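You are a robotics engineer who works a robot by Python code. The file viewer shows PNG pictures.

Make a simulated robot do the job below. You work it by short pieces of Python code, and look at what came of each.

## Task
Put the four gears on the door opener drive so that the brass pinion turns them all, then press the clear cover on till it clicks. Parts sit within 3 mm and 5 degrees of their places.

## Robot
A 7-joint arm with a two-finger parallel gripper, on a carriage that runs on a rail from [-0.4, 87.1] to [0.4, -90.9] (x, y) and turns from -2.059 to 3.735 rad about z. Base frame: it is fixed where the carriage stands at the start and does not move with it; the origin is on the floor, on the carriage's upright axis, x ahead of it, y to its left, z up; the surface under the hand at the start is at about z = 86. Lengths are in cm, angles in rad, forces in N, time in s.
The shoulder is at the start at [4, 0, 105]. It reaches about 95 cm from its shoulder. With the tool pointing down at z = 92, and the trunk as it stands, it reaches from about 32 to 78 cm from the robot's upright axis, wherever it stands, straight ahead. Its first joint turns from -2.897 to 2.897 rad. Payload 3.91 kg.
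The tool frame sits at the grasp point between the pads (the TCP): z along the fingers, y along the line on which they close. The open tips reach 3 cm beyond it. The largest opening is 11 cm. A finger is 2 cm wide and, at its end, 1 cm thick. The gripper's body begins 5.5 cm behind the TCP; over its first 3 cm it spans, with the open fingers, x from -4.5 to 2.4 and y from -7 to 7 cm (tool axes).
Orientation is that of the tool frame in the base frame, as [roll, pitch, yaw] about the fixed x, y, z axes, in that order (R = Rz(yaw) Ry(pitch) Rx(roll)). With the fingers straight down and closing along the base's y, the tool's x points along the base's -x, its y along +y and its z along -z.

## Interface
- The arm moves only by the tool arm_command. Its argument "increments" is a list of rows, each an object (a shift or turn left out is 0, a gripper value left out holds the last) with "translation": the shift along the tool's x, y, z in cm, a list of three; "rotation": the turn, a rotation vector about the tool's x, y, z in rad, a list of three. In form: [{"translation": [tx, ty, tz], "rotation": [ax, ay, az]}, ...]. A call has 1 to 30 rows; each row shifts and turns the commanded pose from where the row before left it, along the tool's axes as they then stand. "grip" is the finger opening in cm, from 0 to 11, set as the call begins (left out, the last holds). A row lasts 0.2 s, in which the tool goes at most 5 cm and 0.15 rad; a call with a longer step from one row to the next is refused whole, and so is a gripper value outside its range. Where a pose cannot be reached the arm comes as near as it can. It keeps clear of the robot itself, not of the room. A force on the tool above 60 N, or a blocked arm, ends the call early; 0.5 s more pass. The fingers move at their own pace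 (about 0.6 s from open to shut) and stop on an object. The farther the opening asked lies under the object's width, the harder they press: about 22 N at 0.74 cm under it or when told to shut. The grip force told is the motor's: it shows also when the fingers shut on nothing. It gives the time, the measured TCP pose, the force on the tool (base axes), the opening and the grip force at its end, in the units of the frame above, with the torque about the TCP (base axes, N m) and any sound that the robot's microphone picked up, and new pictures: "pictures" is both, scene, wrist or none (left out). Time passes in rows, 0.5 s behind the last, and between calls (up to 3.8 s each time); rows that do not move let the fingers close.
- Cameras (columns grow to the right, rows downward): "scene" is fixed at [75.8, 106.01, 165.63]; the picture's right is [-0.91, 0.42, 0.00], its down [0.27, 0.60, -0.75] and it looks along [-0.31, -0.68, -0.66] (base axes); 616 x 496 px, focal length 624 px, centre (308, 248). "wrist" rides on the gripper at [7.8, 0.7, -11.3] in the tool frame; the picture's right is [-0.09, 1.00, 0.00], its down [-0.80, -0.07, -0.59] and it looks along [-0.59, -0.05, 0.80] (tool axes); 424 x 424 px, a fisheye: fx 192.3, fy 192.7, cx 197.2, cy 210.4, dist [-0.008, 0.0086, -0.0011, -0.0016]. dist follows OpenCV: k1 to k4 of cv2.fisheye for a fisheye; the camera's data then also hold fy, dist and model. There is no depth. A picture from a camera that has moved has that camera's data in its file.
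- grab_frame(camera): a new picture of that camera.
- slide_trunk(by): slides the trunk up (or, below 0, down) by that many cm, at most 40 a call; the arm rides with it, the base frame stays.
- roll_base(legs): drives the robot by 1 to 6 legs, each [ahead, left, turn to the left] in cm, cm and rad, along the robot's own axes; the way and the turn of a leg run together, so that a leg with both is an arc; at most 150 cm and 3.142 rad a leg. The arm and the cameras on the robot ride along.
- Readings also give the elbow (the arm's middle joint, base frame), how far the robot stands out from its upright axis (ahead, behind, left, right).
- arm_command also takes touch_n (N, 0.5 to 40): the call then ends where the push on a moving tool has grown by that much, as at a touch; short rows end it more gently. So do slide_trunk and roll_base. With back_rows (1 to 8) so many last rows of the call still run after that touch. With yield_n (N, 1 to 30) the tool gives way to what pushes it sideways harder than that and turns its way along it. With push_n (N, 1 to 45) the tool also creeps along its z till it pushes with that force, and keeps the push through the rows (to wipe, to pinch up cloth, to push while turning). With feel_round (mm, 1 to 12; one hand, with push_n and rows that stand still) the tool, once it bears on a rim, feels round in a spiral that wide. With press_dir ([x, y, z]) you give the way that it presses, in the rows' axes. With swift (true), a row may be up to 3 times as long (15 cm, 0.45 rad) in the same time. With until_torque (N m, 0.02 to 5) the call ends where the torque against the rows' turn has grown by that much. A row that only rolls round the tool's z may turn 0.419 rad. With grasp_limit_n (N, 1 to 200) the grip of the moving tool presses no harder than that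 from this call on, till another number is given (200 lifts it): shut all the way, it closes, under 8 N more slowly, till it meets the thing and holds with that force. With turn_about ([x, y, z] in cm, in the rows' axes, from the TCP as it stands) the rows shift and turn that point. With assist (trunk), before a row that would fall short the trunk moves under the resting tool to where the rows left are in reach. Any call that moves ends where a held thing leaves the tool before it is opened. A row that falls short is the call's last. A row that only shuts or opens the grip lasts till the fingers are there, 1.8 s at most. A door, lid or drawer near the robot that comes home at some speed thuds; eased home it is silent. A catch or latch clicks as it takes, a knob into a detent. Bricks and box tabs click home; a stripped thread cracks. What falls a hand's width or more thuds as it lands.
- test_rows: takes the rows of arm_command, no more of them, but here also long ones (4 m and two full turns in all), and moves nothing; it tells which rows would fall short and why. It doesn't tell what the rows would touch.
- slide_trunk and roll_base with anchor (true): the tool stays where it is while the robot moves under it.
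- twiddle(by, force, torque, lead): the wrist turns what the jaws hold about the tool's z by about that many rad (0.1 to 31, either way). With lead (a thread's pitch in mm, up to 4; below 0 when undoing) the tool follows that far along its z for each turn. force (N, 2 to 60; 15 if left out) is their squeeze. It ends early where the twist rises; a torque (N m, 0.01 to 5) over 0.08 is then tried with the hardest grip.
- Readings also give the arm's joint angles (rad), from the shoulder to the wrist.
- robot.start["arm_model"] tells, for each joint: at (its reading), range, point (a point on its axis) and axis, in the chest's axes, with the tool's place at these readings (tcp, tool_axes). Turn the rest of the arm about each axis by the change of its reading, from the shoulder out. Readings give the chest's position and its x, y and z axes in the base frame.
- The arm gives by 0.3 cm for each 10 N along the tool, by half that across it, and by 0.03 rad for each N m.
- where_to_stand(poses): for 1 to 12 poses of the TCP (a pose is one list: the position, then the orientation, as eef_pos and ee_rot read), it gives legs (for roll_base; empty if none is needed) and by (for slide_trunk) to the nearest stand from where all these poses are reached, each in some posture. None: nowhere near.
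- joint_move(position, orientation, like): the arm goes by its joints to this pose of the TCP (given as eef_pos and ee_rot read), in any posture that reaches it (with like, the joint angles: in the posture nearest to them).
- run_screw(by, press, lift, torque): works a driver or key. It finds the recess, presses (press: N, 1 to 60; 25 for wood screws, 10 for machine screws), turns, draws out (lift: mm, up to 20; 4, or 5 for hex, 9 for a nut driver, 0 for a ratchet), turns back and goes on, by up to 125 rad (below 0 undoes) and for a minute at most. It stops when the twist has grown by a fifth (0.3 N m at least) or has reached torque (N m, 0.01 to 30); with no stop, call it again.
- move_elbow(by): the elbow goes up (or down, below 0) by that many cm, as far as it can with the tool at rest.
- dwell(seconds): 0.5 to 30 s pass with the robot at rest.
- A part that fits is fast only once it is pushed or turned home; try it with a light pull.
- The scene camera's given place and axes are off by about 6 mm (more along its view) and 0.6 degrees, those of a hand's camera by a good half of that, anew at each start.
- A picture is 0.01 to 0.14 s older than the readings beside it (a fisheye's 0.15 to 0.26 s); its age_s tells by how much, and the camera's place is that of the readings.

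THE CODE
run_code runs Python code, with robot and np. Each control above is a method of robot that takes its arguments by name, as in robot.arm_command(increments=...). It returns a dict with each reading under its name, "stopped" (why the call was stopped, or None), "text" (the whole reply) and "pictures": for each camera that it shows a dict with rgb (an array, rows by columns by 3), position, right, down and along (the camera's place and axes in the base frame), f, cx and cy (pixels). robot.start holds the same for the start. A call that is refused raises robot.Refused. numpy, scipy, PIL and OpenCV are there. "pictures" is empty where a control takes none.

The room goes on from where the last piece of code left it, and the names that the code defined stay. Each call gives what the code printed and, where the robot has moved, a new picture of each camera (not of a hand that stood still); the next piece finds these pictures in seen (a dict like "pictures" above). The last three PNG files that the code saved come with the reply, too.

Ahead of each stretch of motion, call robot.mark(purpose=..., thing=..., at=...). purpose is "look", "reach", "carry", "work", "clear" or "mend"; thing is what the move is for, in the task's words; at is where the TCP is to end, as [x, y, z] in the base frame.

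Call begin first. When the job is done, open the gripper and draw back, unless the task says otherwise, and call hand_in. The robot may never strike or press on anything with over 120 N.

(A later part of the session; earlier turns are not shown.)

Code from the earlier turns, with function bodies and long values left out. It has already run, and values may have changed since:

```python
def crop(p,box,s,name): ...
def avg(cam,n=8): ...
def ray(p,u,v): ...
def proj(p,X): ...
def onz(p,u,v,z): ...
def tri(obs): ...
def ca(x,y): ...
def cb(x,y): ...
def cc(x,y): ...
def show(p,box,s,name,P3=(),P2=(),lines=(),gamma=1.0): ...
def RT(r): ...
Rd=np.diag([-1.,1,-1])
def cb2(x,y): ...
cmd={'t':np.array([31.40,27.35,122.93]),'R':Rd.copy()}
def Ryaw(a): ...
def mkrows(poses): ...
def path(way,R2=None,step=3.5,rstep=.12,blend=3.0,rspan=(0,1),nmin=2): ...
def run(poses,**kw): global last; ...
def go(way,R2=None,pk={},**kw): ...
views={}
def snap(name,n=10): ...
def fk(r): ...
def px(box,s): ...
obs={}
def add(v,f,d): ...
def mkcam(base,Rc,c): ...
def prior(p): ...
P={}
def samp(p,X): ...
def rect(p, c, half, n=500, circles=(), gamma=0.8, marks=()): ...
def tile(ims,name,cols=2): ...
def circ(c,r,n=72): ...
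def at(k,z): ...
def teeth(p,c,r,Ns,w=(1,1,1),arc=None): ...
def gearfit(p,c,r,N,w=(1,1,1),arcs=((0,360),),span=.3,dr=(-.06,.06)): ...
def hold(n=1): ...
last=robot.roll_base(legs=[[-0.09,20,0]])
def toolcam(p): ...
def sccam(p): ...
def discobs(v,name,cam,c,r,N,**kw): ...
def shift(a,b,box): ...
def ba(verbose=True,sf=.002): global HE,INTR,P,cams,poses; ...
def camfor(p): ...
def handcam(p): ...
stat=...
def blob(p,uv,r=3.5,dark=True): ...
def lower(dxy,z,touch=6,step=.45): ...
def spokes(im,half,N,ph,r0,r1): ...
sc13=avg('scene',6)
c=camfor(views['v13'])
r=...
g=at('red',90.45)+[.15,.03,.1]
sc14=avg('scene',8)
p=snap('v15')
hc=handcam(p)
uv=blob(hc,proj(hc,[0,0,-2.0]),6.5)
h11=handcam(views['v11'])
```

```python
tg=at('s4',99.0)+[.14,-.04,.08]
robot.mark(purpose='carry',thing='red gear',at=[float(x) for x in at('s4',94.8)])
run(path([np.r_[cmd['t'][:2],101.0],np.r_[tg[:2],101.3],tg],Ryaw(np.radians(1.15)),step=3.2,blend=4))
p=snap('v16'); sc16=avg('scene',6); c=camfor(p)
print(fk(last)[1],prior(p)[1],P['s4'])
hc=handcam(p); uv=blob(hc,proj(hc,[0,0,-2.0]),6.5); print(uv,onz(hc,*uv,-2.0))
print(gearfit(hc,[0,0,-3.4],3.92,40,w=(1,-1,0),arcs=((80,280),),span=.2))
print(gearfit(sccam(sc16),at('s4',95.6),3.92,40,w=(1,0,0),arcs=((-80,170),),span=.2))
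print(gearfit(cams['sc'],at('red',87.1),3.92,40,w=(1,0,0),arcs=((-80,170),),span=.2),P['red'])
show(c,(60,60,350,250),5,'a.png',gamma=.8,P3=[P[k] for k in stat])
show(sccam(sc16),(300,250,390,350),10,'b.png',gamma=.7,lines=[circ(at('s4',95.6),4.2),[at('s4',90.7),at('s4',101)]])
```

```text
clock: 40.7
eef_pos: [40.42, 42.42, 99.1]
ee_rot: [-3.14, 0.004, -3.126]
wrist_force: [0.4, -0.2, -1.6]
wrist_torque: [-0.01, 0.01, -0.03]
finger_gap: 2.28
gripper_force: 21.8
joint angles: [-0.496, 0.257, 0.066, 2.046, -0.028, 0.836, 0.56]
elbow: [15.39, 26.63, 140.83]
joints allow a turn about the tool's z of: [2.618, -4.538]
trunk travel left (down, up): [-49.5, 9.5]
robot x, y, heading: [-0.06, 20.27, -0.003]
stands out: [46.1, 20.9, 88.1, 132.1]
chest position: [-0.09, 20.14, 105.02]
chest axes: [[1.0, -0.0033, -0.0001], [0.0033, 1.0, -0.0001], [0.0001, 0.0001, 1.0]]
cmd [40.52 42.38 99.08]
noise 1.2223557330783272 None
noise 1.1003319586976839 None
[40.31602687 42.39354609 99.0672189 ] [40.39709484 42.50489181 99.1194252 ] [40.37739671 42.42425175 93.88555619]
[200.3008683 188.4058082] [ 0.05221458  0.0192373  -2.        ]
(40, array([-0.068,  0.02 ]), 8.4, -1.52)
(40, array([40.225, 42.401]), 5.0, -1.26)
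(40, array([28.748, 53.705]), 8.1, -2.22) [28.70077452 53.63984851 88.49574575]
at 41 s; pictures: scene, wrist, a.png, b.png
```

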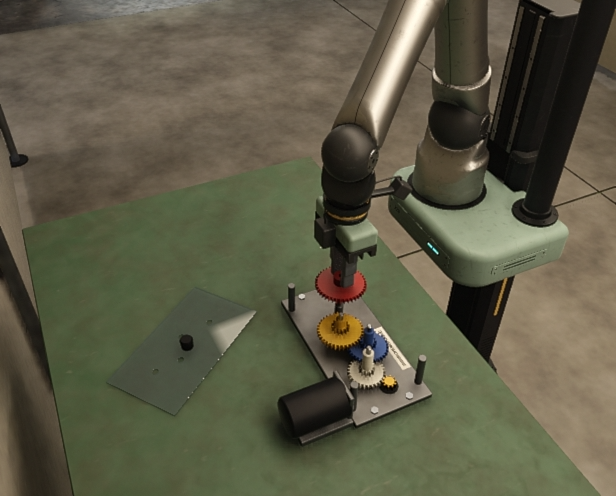

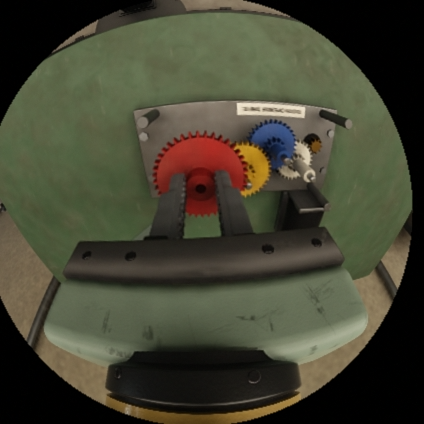

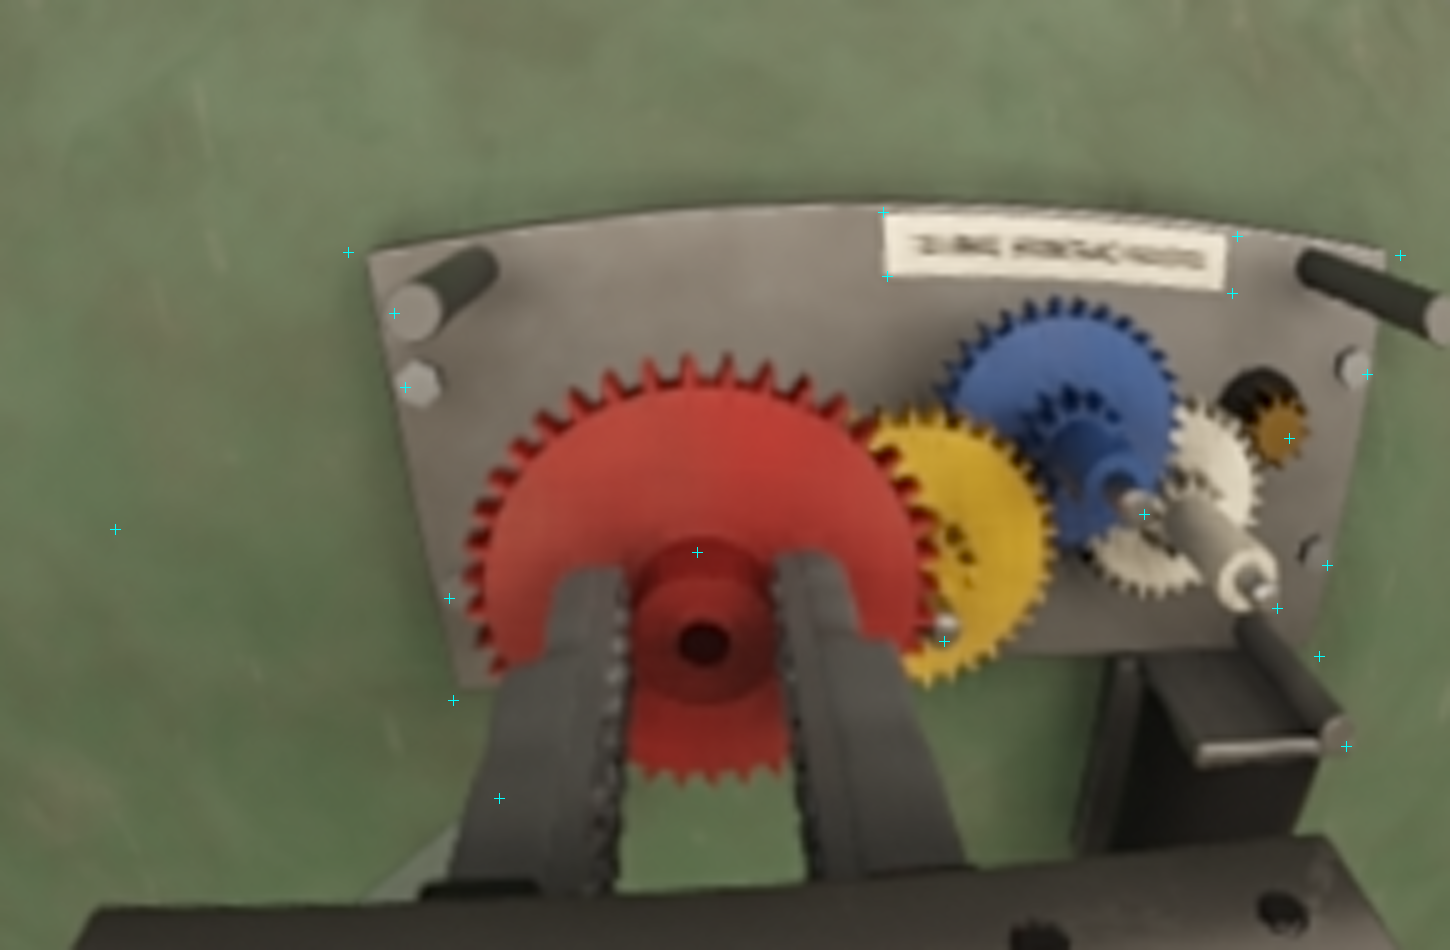

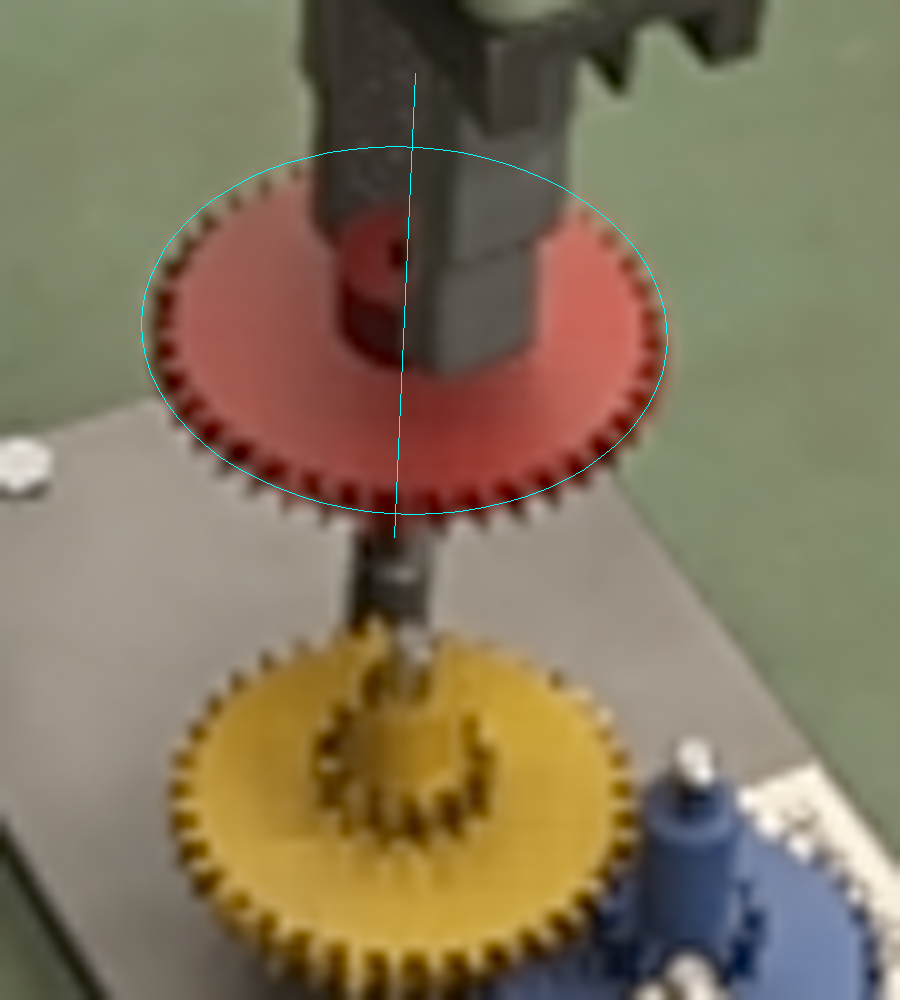

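```python
a=cmd['t']+[.1,-.01,-.4]; R2=Ryaw(np.radians(1.55))
r=run([(np.r_[a[:2],zz],R2) for zz in np.linspace(a[2],94.45,11)],touch_n=6)
if r['stopped']: cmd['t'][2]=(r['eef_pos'][2]+fk(r)[1][2])/2
print(fk(r)[1])
p=snap('v17'); sc17=avg('scene',6); c=camfor(p)
show(c,(110,90,370,250),5,'a.png',gamma=.7,P3=[P[k] for k in stat])
show(sccam(sc17),(305,270,410,400),8,'b.png',gamma=.7,lines=[circ(at('s4',91.4),4.2)])
```

```text
clock: 43.5
eef_pos: [40.56, 42.38, 94.9]
ee_rot: [3.138, -0.001, -3.12]
wrist_force: [1.1, -0.1, 0.0]
wrist_torque: [-0.02, -0.03, -0.01]
finger_gap: 2.28
gripper_force: 22.0
joint angles: [-0.492, 0.333, 0.066, 2.079, -0.028, 0.731, 0.55]
elbow: [17.9, 28.08, 139.64]
joints allow a turn about the tool's z of: [3.491, -4.538]
trunk travel left (down, up): [-49.5, 9.5]
robot x, y, heading: [-0.06, 20.26, -0.003]
stands out: [46.5, 20.9, 88.1, 132.1]
chest position: [-0.09, 20.12, 105.02]
chest axes: [[1.0, -0.0034, 0.0], [0.0034, 1.0, 0.0], [0.0, 0.0, 1.0]]
stopped in row 11: the force on the tool changed by as much as was asked; the commanded pose now lies on the row's line, as far along as the tool got
cmd [40.62 42.37 94.45]
[40.45290054 42.36822209 94.90327828]
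noise 3.183900246156997 None
noise 1.099681731311715 None
at 44 s; pictures: scene, wrist, a.png, b.png
```

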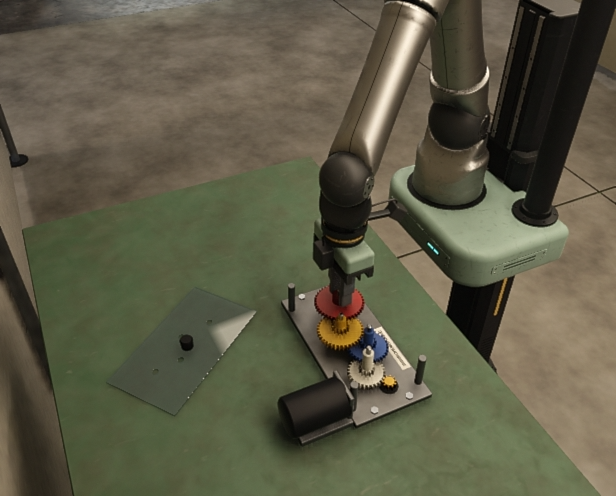

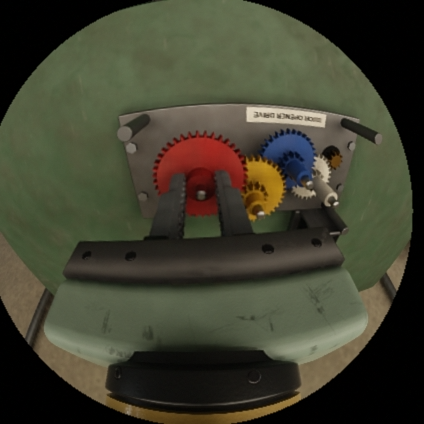

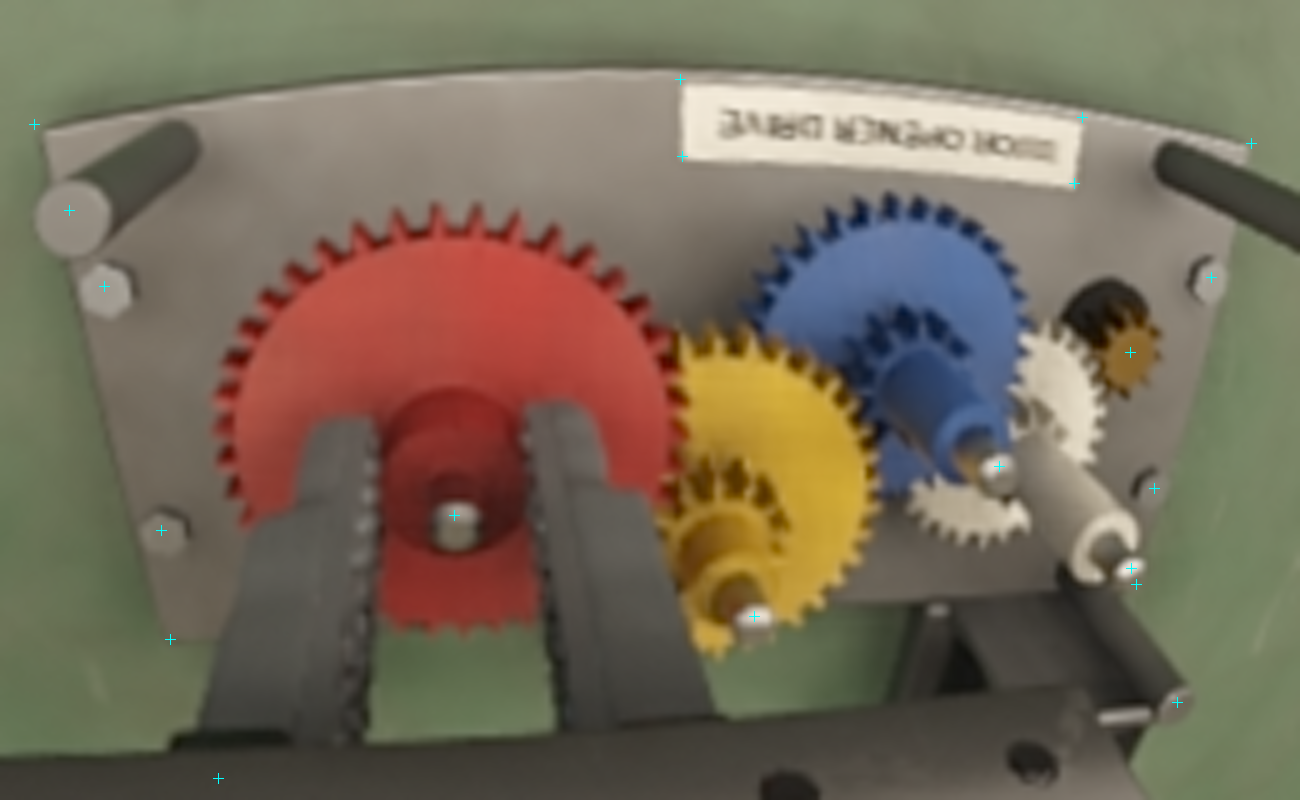

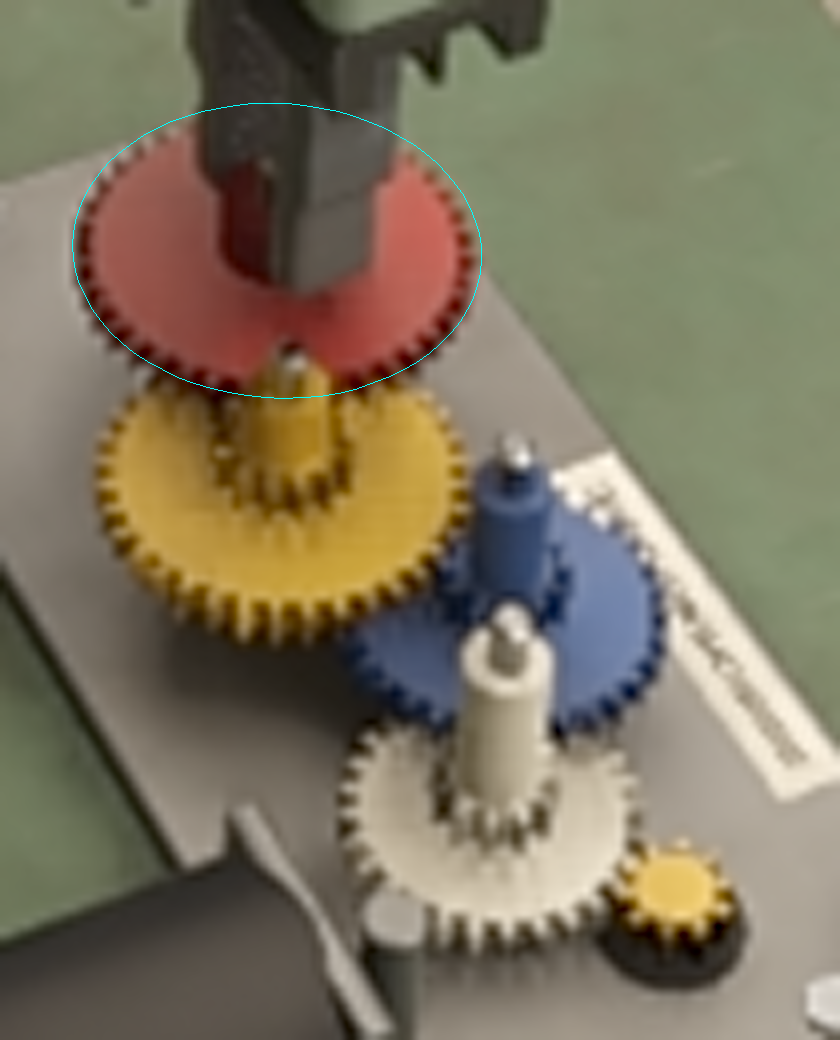

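```python
def fit2d(A,B):
    A=np.array(A)[:,:2];B=np.array(B)[:,:2];a=A-A.mean(0);b=B-B.mean(0)
    th=np.arctan2((a[:,0]*b[:,1]-a[:,1]*b[:,0]).sum(),(a*b).sum()); Q=np.array([[np.cos(th),-np.sin(th)],[np.sin(th),np.cos(th)]])
    t=B.mean(0)-Q@A.mean(0); return th,Q,t,(A@Q.T+t-B)
th,Q,t,e=fit2d([P[k] for k in('h1','h2','h3','h4')],[P[k] for k in('s4','s3','s2','s1')])
print(np.degrees(th),e.round(2))
for k in('knob','k1','k2','k3','k4'): print(k,P[k].round(2),(Q@P[k][:2]+t).round(2))
print(np.mean([P[k] for k in('k1','k2','k3','k4')],0),np.mean([P[k] for k in('pA','pB','pC','pD')],0))
robot.mark(purpose='clear',thing='red gear',at=[40.4,42.4,100])
run(hold(1),grip=4.6)
g=at('knob',90.5)+[.08,.0,.05]
robot.mark(purpose='reach',thing='clear cover',at=[float(x) for x in at('knob',90.2)])
ps=path([np.r_[cmd['t'][:2],100.5],np.r_[g[:2],98],g],Ryaw(-th),step=3.5,blend=3.5,rspan=(.12,.88))
run(ps)
p=snap('v18'); sc18=avg('scene',8); c=camfor(p)
print(fk(last)[1],prior(p)[1])
show(c,(40,80,370,260),4,'a.png',gamma=.8,P3=[P[k] for k in('h1','h2','h3','h4','k1','k2','k3','k4','knob')])
show(sccam(sc18),(305,270,410,400),8,'b.png',gamma=.7,lines=[circ(at(k,92.8),.8) for k in('s1','s2','s3')]+[circ(at('s4',92.8),1.2)])
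```

```text
52.41491384114822 [[-0.02  0.05]
 [ 0.01 -0.02]
 [ 0.05 -0.02]
 [-0.04 -0.01]]
knob [65.18 37.15 88.36] [40.47 48.42]
k1 [60.11 24.55 86.67] [47.36 36.72]
k2 [52.23 34.64 86.66] [34.56 36.62]
k3 [70.69 48.99 86.67] [34.45 60.  ]
k4 [78.66 38.86 86.67] [47.34 60.14]
[65.42071837 36.75716072 86.66486832] [41.04124635 48.28378136 92.9868542 ]
clock: 44.1
eef_pos: [40.56, 42.38, 94.9]
ee_rot: [3.138, -0.001, -3.12]
wrist_force: [0.5, -0.1, 0.8]
mean force: [-0.13, 0.03, -0.12]
wrist_torque: [-0.01, 0.04, 0.02]
finger_gap: 4.57
gripper_force: 0.1
joint angles: [-0.492, 0.333, 0.066, 2.079, -0.028, 0.731, 0.55]
elbow: [17.9, 28.08, 139.64]
joints allow a turn about the tool's z of: [3.491, -4.538]
trunk travel left (down, up): [-49.5, 9.5]
robot x, y, heading: [-0.06, 20.26, -0.003]
stands out: [46.5, 20.9, 88.1, 132.1]
chest position: [-0.09, 20.12, 105.02]
chest axes: [[1.0, -0.0033, 0.0], [0.0033, 1.0, 0.0], [0.0, 0.0, 1.0]]
cmd [40.62 42.37 94.9 ]
clock: 46.9
eef_pos: [65.02, 37.08, 90.58]
ee_rot: [-3.138, 0.003, 2.223]
wrist_force: [0.2, 0.3, 0.5]
wrist_torque: [-0.03, 0.02, -0.01]
finger_gap: 4.57
gripper_force: 0.1
joint angles: [-0.367, 0.859, -0.154, 1.285, 0.134, 1.011, 1.108]
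elbow: [33.23, 30.61, 127.07]
joints allow a turn about the tool's z of: [2.269, -4.712]
trunk travel left (down, up): [-49.5, 9.5]
robot x, y, heading: [-0.06, 20.26, -0.003]
stands out: [71.0, 20.9, 88.1, 132.1]
chest position: [-0.09, 20.13, 105.02]
chest axes: [[1.0, -0.0034, 0.0], [0.0034, 1.0, 0.0], [0.0, 0.0, 1.0]]
cmd [65.26 37.15 90.55]
noise 1.0891735787277446 None
noise 1.1013662174410974 None
[65.00083088 37.19786757 90.4635489 ] [65.04292481 37.12770995 90.47710314]
at 47 s; pictures: scene, wrist, a.png, b.png
```

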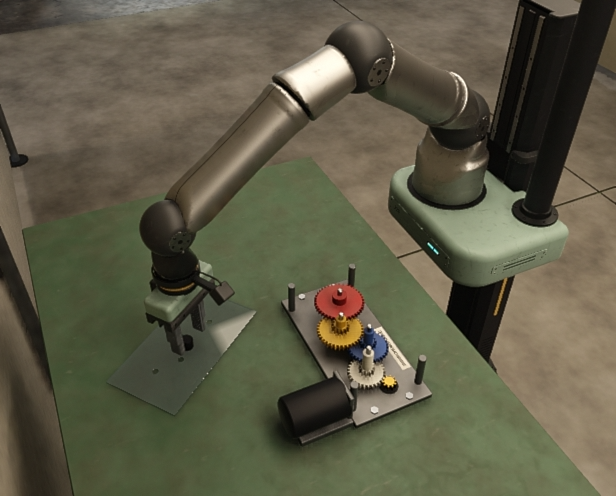

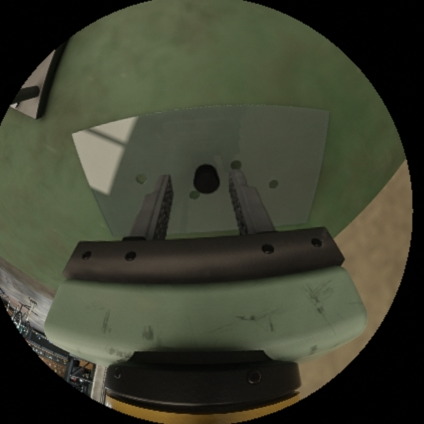

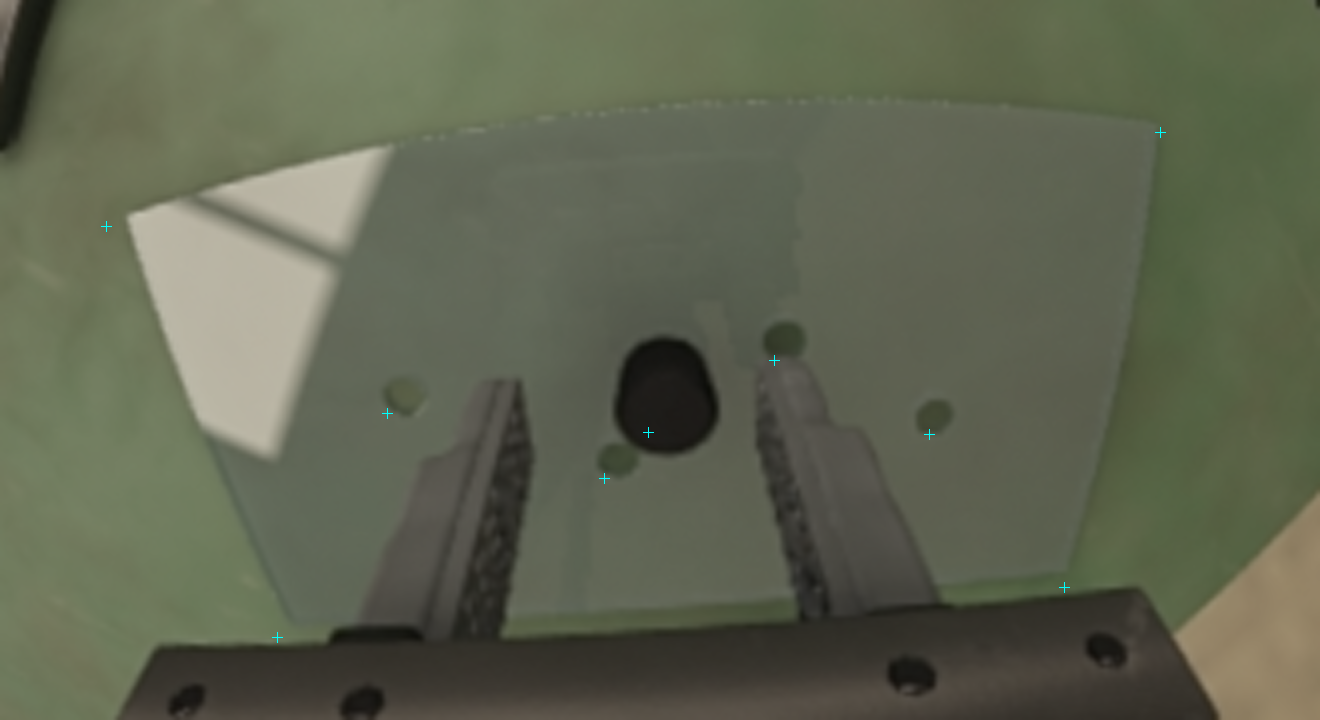

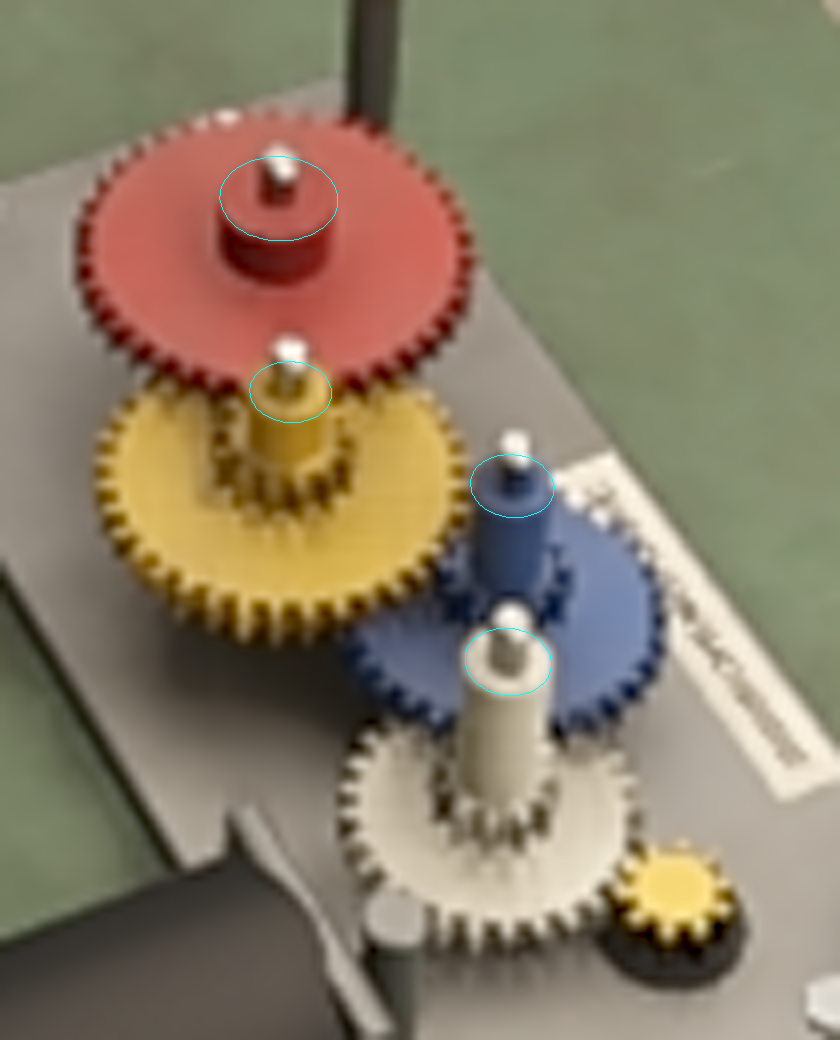

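```python
f=px((40,80),4)
o18={'h1':f(405,395),'h2':f(617,460),'h3':f(785,340),'h4':f(934,416),'k2':f(127,215),'k3':f(1158,121),'k4':f(1068,571),'knob':f(667,410)}
hc=handcam(views['v18'])
HS=dict(h1='s4',h2='s3',h3='s2',h4='s1')
for z in(-3.6,-3.8,-4.0,-4.2,-4.4):
    H={k:onz(hc,*uv,z+(1.7 if k=='knob' else 0)) for k,uv in o18.items()}
    a,Q_,t_,e=fit2d([H[k] for k in HS],[P[k] for k in HS.values()])
    print(z,np.degrees(a).round(2),np.abs(e).mean().round(3),np.linalg.norm(H['h1']-H['h4']).round(2),np.linalg.norm(H['k2']-H['k3']).round(2),np.linalg.norm(H['k4']-H['k3']).round(2),H['knob'].round(2))
print(np.linalg.norm(P['s1']-P['s4']),np.linalg.norm(P['k2']-P['k3']))
R_,t_=prior(views['v18'])
tips=[t_+R_@np.array([x,y,3]) for x in(-1,1) for y in(-3.3,-2.45,2.45,3.3)]
show(sccam(sc18),(150,300,225,375),13,'b.png',gamma=.6,P3=tips+[P['knob']])
show(camfor(views['v18']),(0,40,90,130),10,'a.png',gamma=.7,P3=[P[k] for k in stat])
```

```text
-3.6 -0.2 0.132 11.92 22.3 12.35 [-0.54  0.52 -1.9 ]
-3.8 -0.2 0.098 12.08 22.6 12.52 [-0.43  0.52 -2.1 ]
-4.0 -0.2 0.068 12.24 22.9 12.69 [-0.32  0.52 -2.3 ]
-4.2 -0.2 0.046 12.4 23.21 12.86 [-0.21  0.52 -2.5 ]
-4.4 -0.2 0.026 12.56 23.51 13.02 [-0.1   0.52 -2.7 ]
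12.634170171763525 23.382194547382475
at 47 s; pictures: b.png, a.png
```

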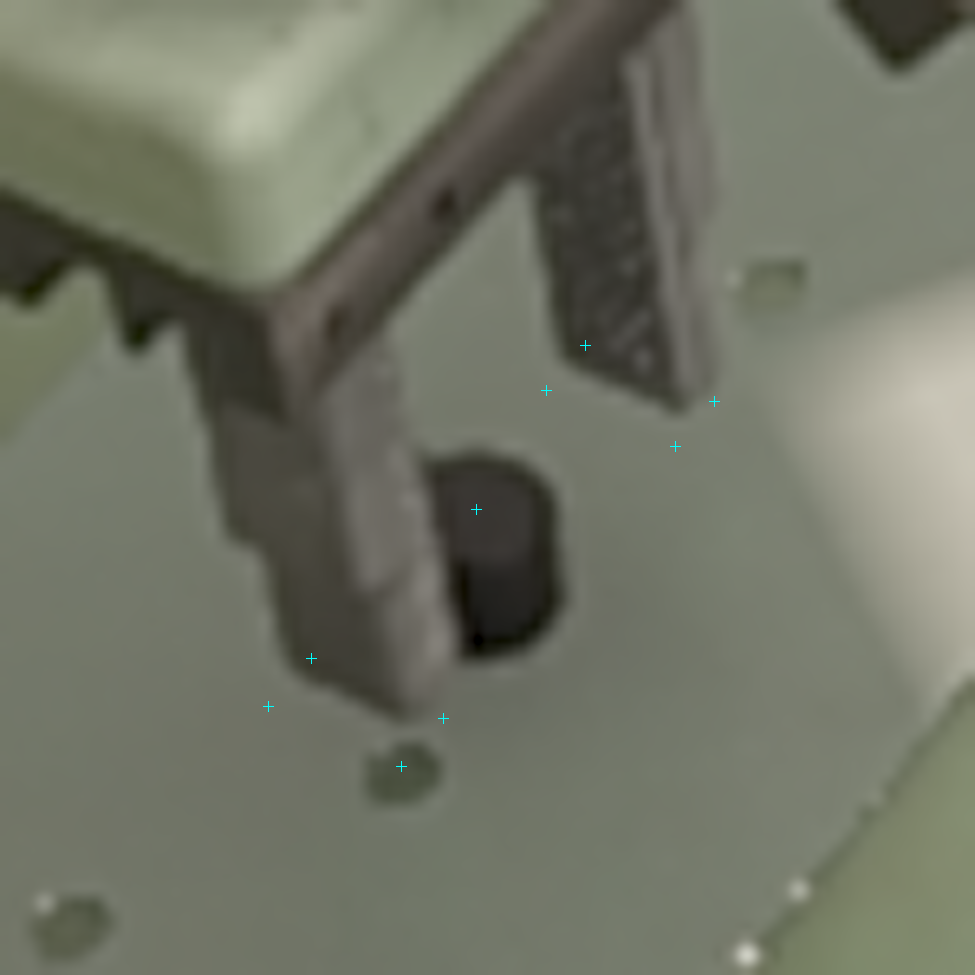

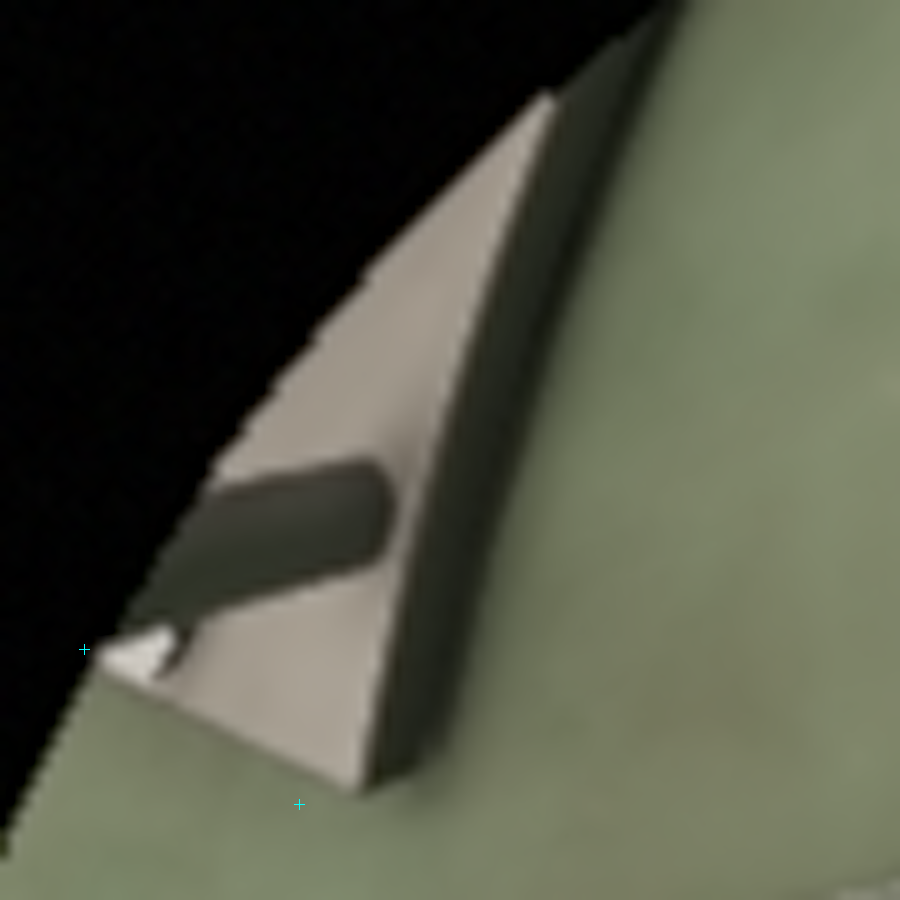

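```python
Y=cmd['R']@Rd.T
run([(cmd['t']+Y@[0,.35,-.3],cmd['R'])],grip=3.2)
p=snap('v19'); hc=handcam(p); c=camfor(p)
print(fk(last)[1],prior(p)[1])
show(c,(55,90,345,250),5,'a.png',gamma=.8,P3=[P[k] for k in('h1','h2','h3','h4','k1','k2','k3','k4','knob')])
show(hc,(175,150,235,210),14,'b.png',gamma=.45,lines=[circ([0,0,-1.9],1.05),circ([0,0,-3.6],1.05)])
```

```text
clock: 47.5
eef_pos: [65.26, 37.22, 90.15]
ee_rot: [-3.138, 0.003, 2.223]
wrist_force: [-0.3, 0.3, 0.6]
wrist_torque: [0.02, -0.04, -0.01]
finger_gap: 3.16
gripper_force: 0.0
joint angles: [-0.367, 0.869, -0.154, 1.272, 0.134, 1.012, 1.112]
elbow: [33.39, 30.47, 126.58]
joints allow a turn about the tool's z of: [2.269, -4.712]
trunk travel left (down, up): [-49.5, 9.5]
robot x, y, heading: [-0.06, 20.26, -0.003]
stands out: [71.2, 20.9, 88.1, 132.1]
chest position: [-0.09, 20.12, 105.02]
chest axes: [[1.0, -0.0033, 0.0], [0.0033, 1.0, 0.0], [0.0, 0.0, 1.0]]
cmd [65.53 37.37 90.25]
noise 2.7991454671920897 None
[65.28699726 37.30912214 90.24821813] [65.27712336 37.29549485 90.19792471]
at 48 s; pictures: scene, wrist, a.png, b.png
```

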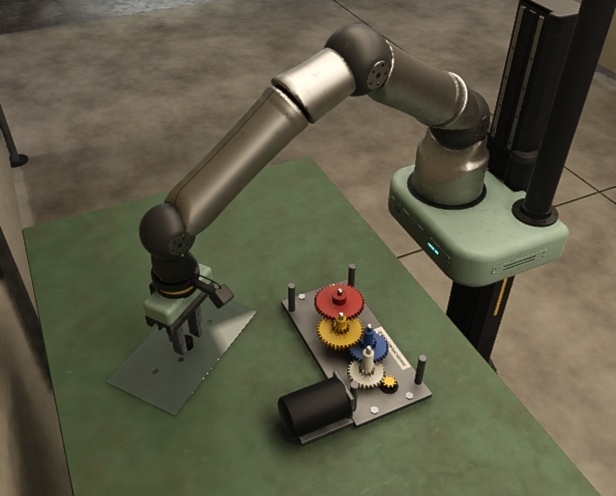

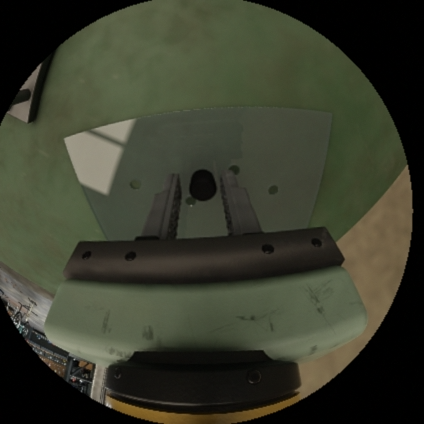

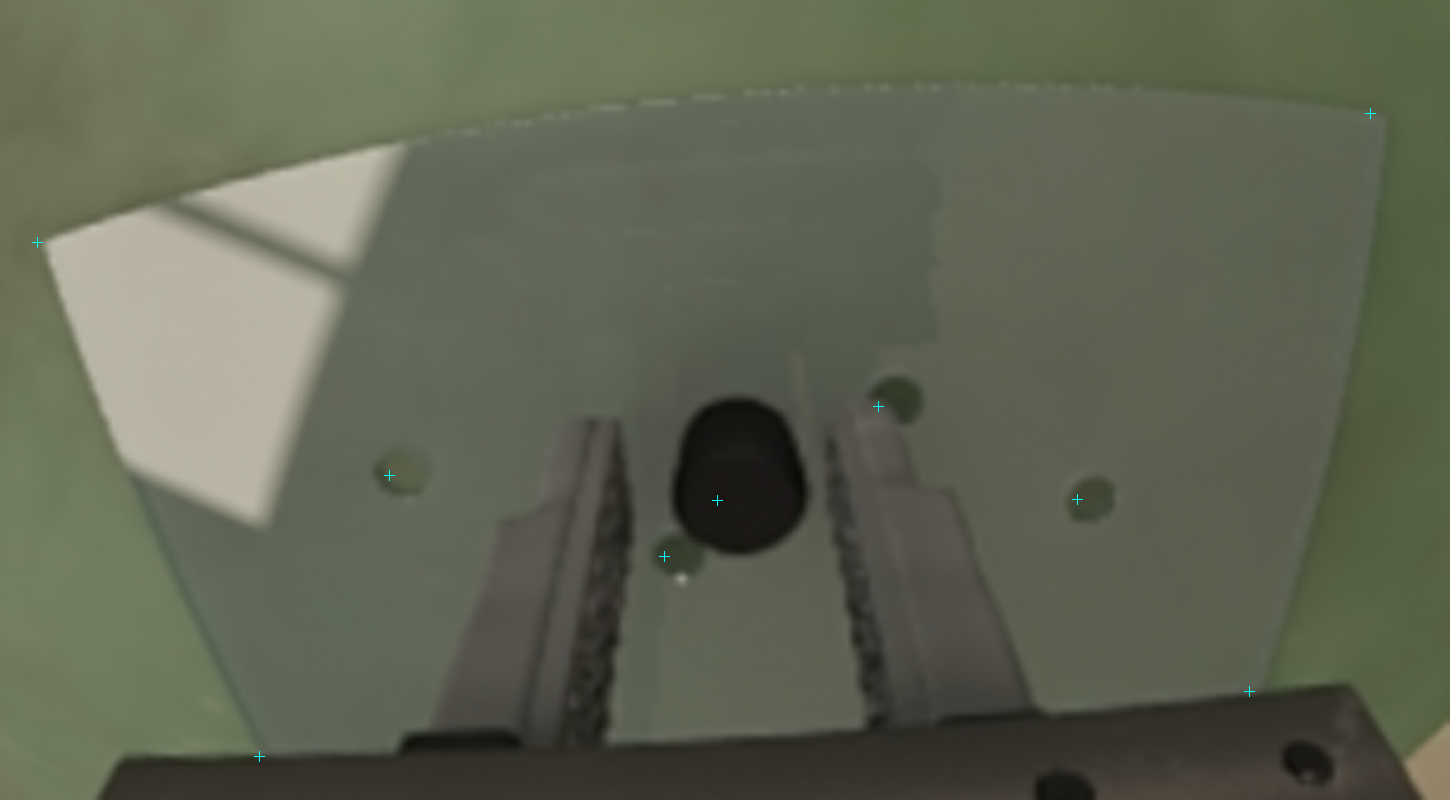

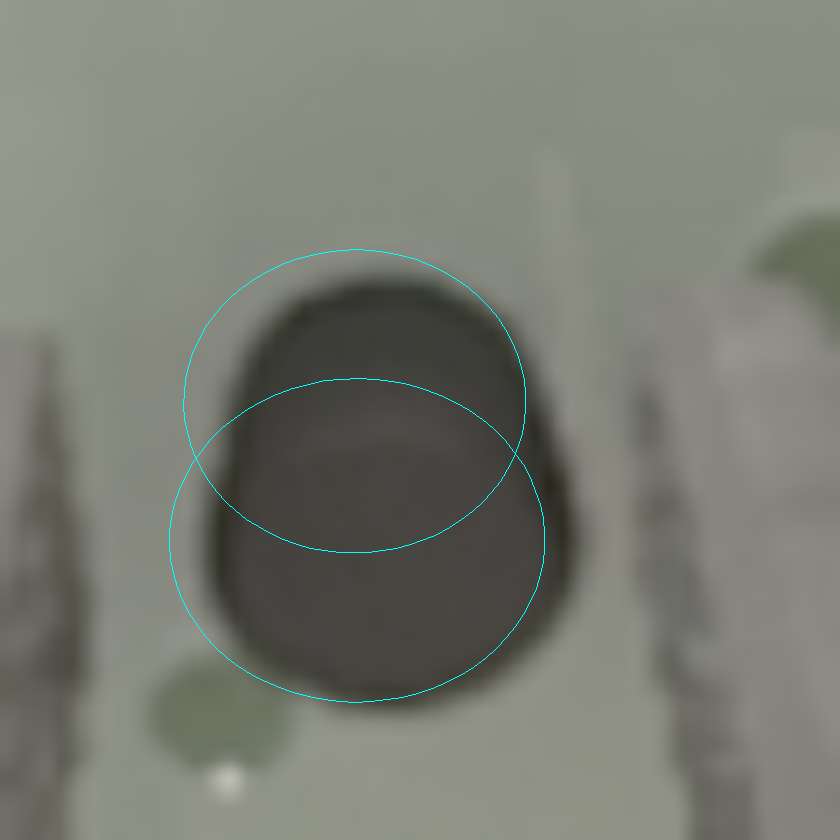

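```python
run([(cmd['t']+Y@[0,.15,-.15],cmd['R'])],grip=0)
p=snap('v20'); hc=handcam(p); c=camfor(p)
print(fk(last)[1],prior(p)[1])
show(c,(55,90,345,250),5,'a.png',gamma=.8)
def showc(p,box,s,name,lo,hi,**kw):
    q=dict(p); q['f32']=np.clip((p['f32']-lo)/(hi-lo)*255,0,255).astype(np.float32); show(q,box,s,name,**kw)
showc(c,(120,150,290,220),9,'b.png',40,120)
```

```text
clock: 48.2
eef_pos: [65.39, 37.36, 90.16]
ee_rot: [-3.138, 0.003, 2.223]
wrist_force: [-1.6, 0.0, 3.5]
wrist_torque: [-0.1, 0.14, 0.01]
finger_gap: 2.09
gripper_force: 22.2
joint angles: [-0.367, 0.874, -0.154, 1.264, 0.136, 1.016, 1.112]
elbow: [33.4, 30.67, 126.3]
joints allow a turn about the tool's z of: [2.269, -4.712]
trunk travel left (down, up): [-49.5, 9.5]
robot x, y, heading: [-0.06, 20.26, -0.003]
stands out: [71.4, 20.9, 88.1, 132.1]
chest position: [-0.12, 20.12, 105.03]
chest axes: [[1.0, -0.0033, 0.0003], [0.0033, 1.0, 0.0], [-0.0003, 0.0, 1.0]]
cmd [65.65 37.46 90.1 ]
noise 2.8109167204977497 None
[65.37809375 37.40669154 90.21771155] [65.39629984 37.42198376 90.17193668]
at 48 s; pictures: scene, wrist, a.png, b.png
```

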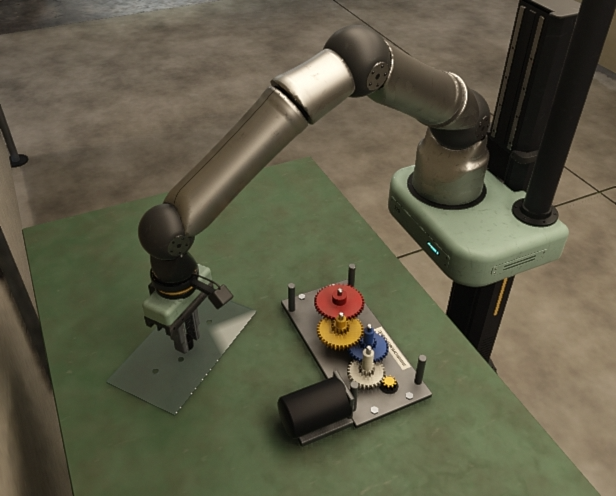

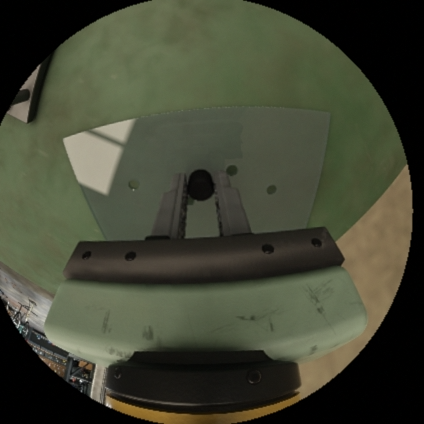

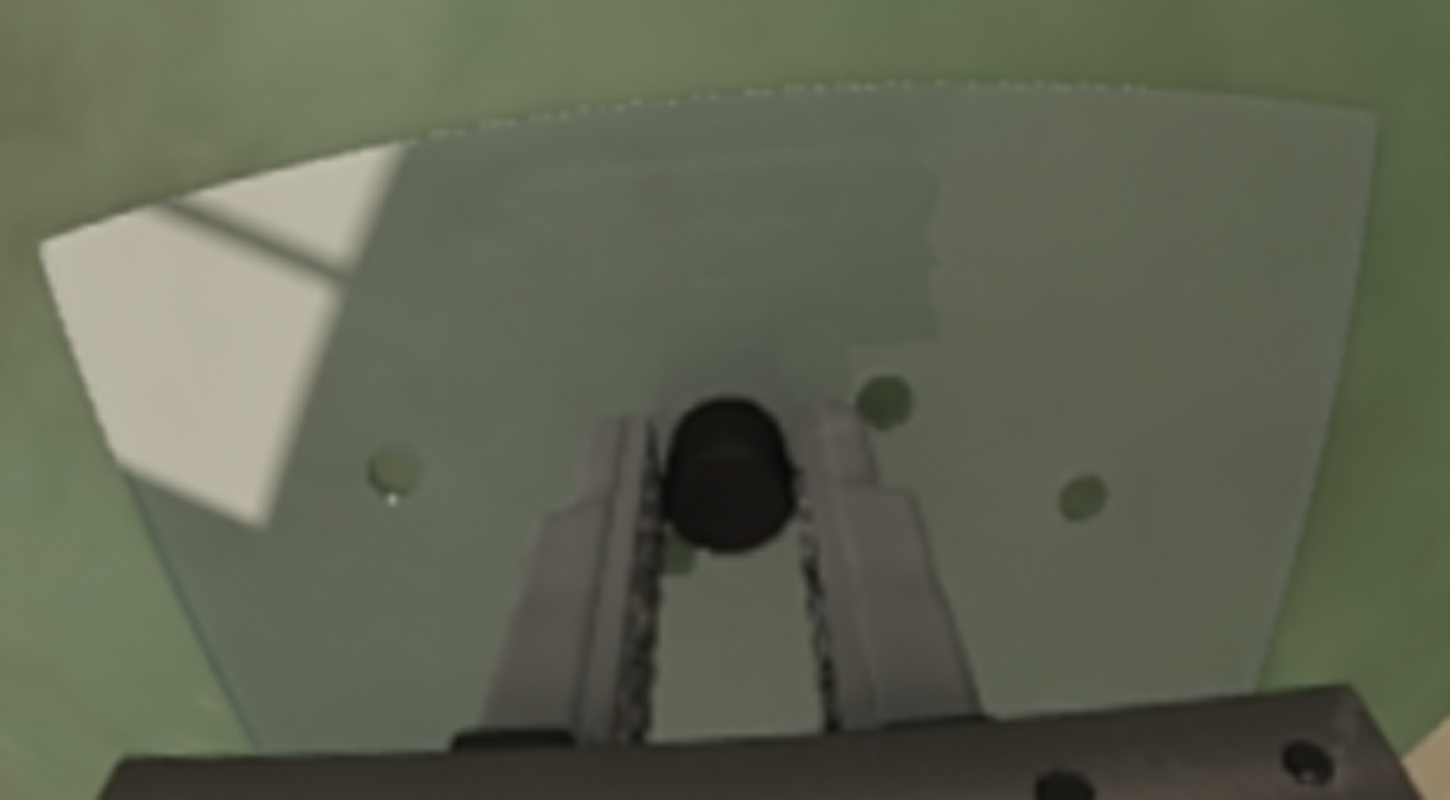

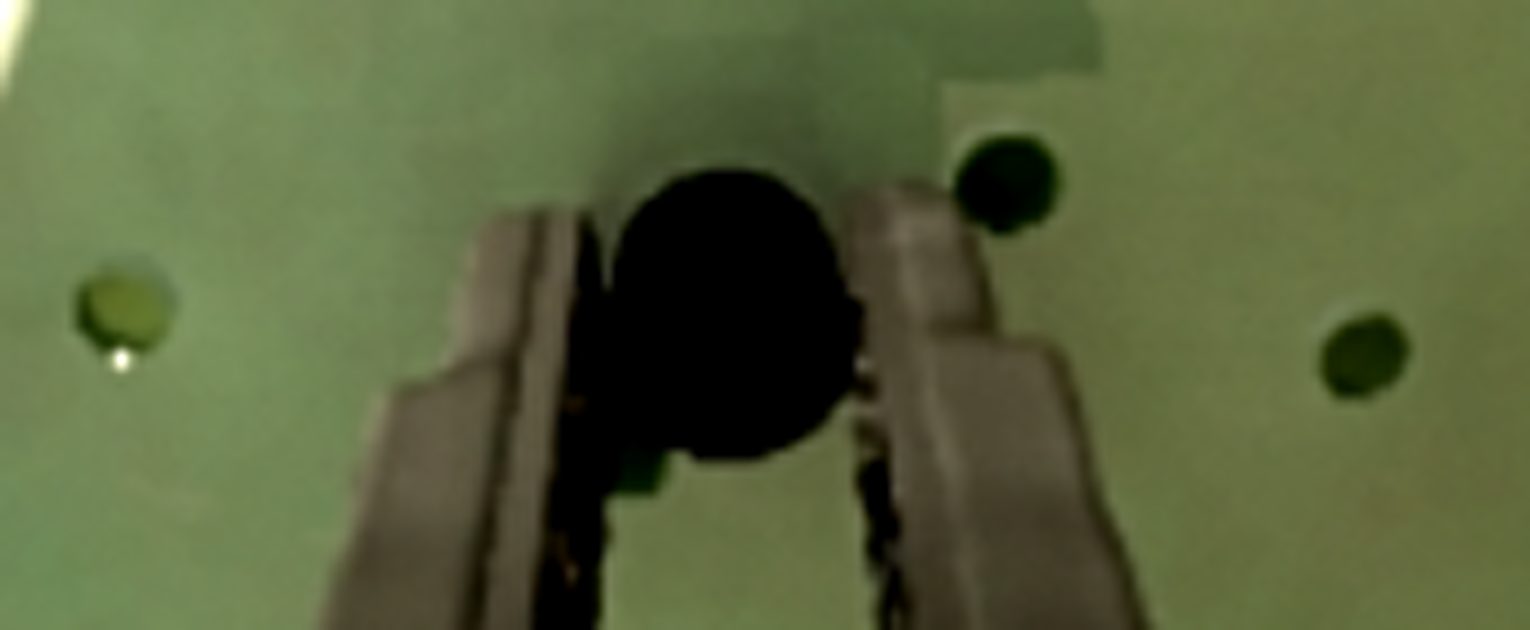

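```python
print('bracket',tri([(cams['v12'],*px((60,60),5)(1047,672)),(cams['v13'],*px((100,80),6)(1113,848)),(cams['sc'],*px((320,280),7)(105,638))]))
f=px((120,150),9); f2=px((55,90),5)
o20={'h1':f(124,308),'h3':f(1007,183),'h4':f(1364,356),'k2':f2(38,243),'k3':f2(1379,114)}
hc=handcam(views['v20'])
for z in(-3.2,-3.6,-3.4):
    H={k:onz(hc,*uv,z) for k,uv in o20.items()}; ks=['h1','h3','h4']
    a,Q_,t_,e=fit2d([H[k] for k in ks],[P[HS[k]] for k in ks])
    print(z,np.degrees(a).round(2),t_.round(2),e.round(2).tolist(),np.linalg.norm(H['h1']-H['h4']).round(2),np.linalg.norm(H['k2']-H['k3']).round(2),(Q_@H['k2'][:2]+t_).round(2),(Q_@H['k3'][:2]+t_).round(2))
tg=np.r_[t_,98.7]+[.2,-.02,.05]
robot.mark(purpose='carry',thing='clear cover',at=[float(t_[0]),float(t_[1]),96.8])
ps=path([np.r_[cmd['t'][:2],101.3],np.r_[tg[:2],101.3],tg+[0,0,.25]],Ryaw(a),step=3.0,rstep=.1,blend=4,rspan=(.12,.88))
run(ps+[(tg,ps[-1][1])])
p=snap('v21'); sc21=avg('scene',8); c=camfor(p)
print(fk(last)[1],prior(p)[1])
show(c,(55,90,345,250),5,'a.png',gamma=.8,P3=[P[k] for k in stat],P2=o20.values())
show(sccam(sc21),(270,245,445,410),6,'b.png',gamma=.8)
```

```text
bracket (array([47.7850786 , 55.37838224, 92.10089654]), [array([ 0.4, -0.3]), array([-0.1, -0.1]), array([-0.3, -0.2])])
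-3.2 0.0 [40.68 48.47] [[-0.0, 0.2], [0.04, -0.08], [-0.04, -0.12]] 12.31 23.05 [34.84 36.79] [34.6  59.84]
-3.6 0.0 [40.47 48.45] [[-0.01, 0.01], [0.02, -0.03], [-0.01, 0.02]] 12.65 23.69 [34.67 36.43] [34.43 60.12]
-3.4 0.0 [40.57 48.46] [[-0.01, 0.1], [0.03, -0.05], [-0.03, -0.05]] 12.48 23.37 [34.75 36.61] [34.52 59.98]
clock: 51.8
eef_pos: [40.67, 48.5, 98.79]
ee_rot: [3.141, 0.002, 3.134]
wrist_force: [0.4, 0.2, -1.8]
wrist_torque: [0.02, 0.03, -0.02]
finger_gap: 2.09
gripper_force: 22.1
joint angles: [-0.593, 0.342, 0.084, 1.927, -0.037, 0.871, 0.7]
elbow: [17.33, 29.22, 139.36]
joints allow a turn about the tool's z of: [3.316, -4.538]
trunk travel left (down, up): [-49.5, 9.5]
robot x, y, heading: [-0.06, 20.26, -0.003]
stands out: [46.4, 20.9, 88.1, 132.1]
chest position: [-0.09, 20.13, 105.02]
chest axes: [[1.0, -0.0033, 0.0], [0.0033, 1.0, 0.0], [0.0, 0.0, 1.0]]
cmd [40.77 48.44 98.75]
noise 4.141207818021656 None
noise 1.1019114040517406 None
[40.52968091 48.54457659 98.84734592] [40.60126023 48.57607539 98.80398597]
at 52 s; pictures: scene, wrist, a.png, b.png
```

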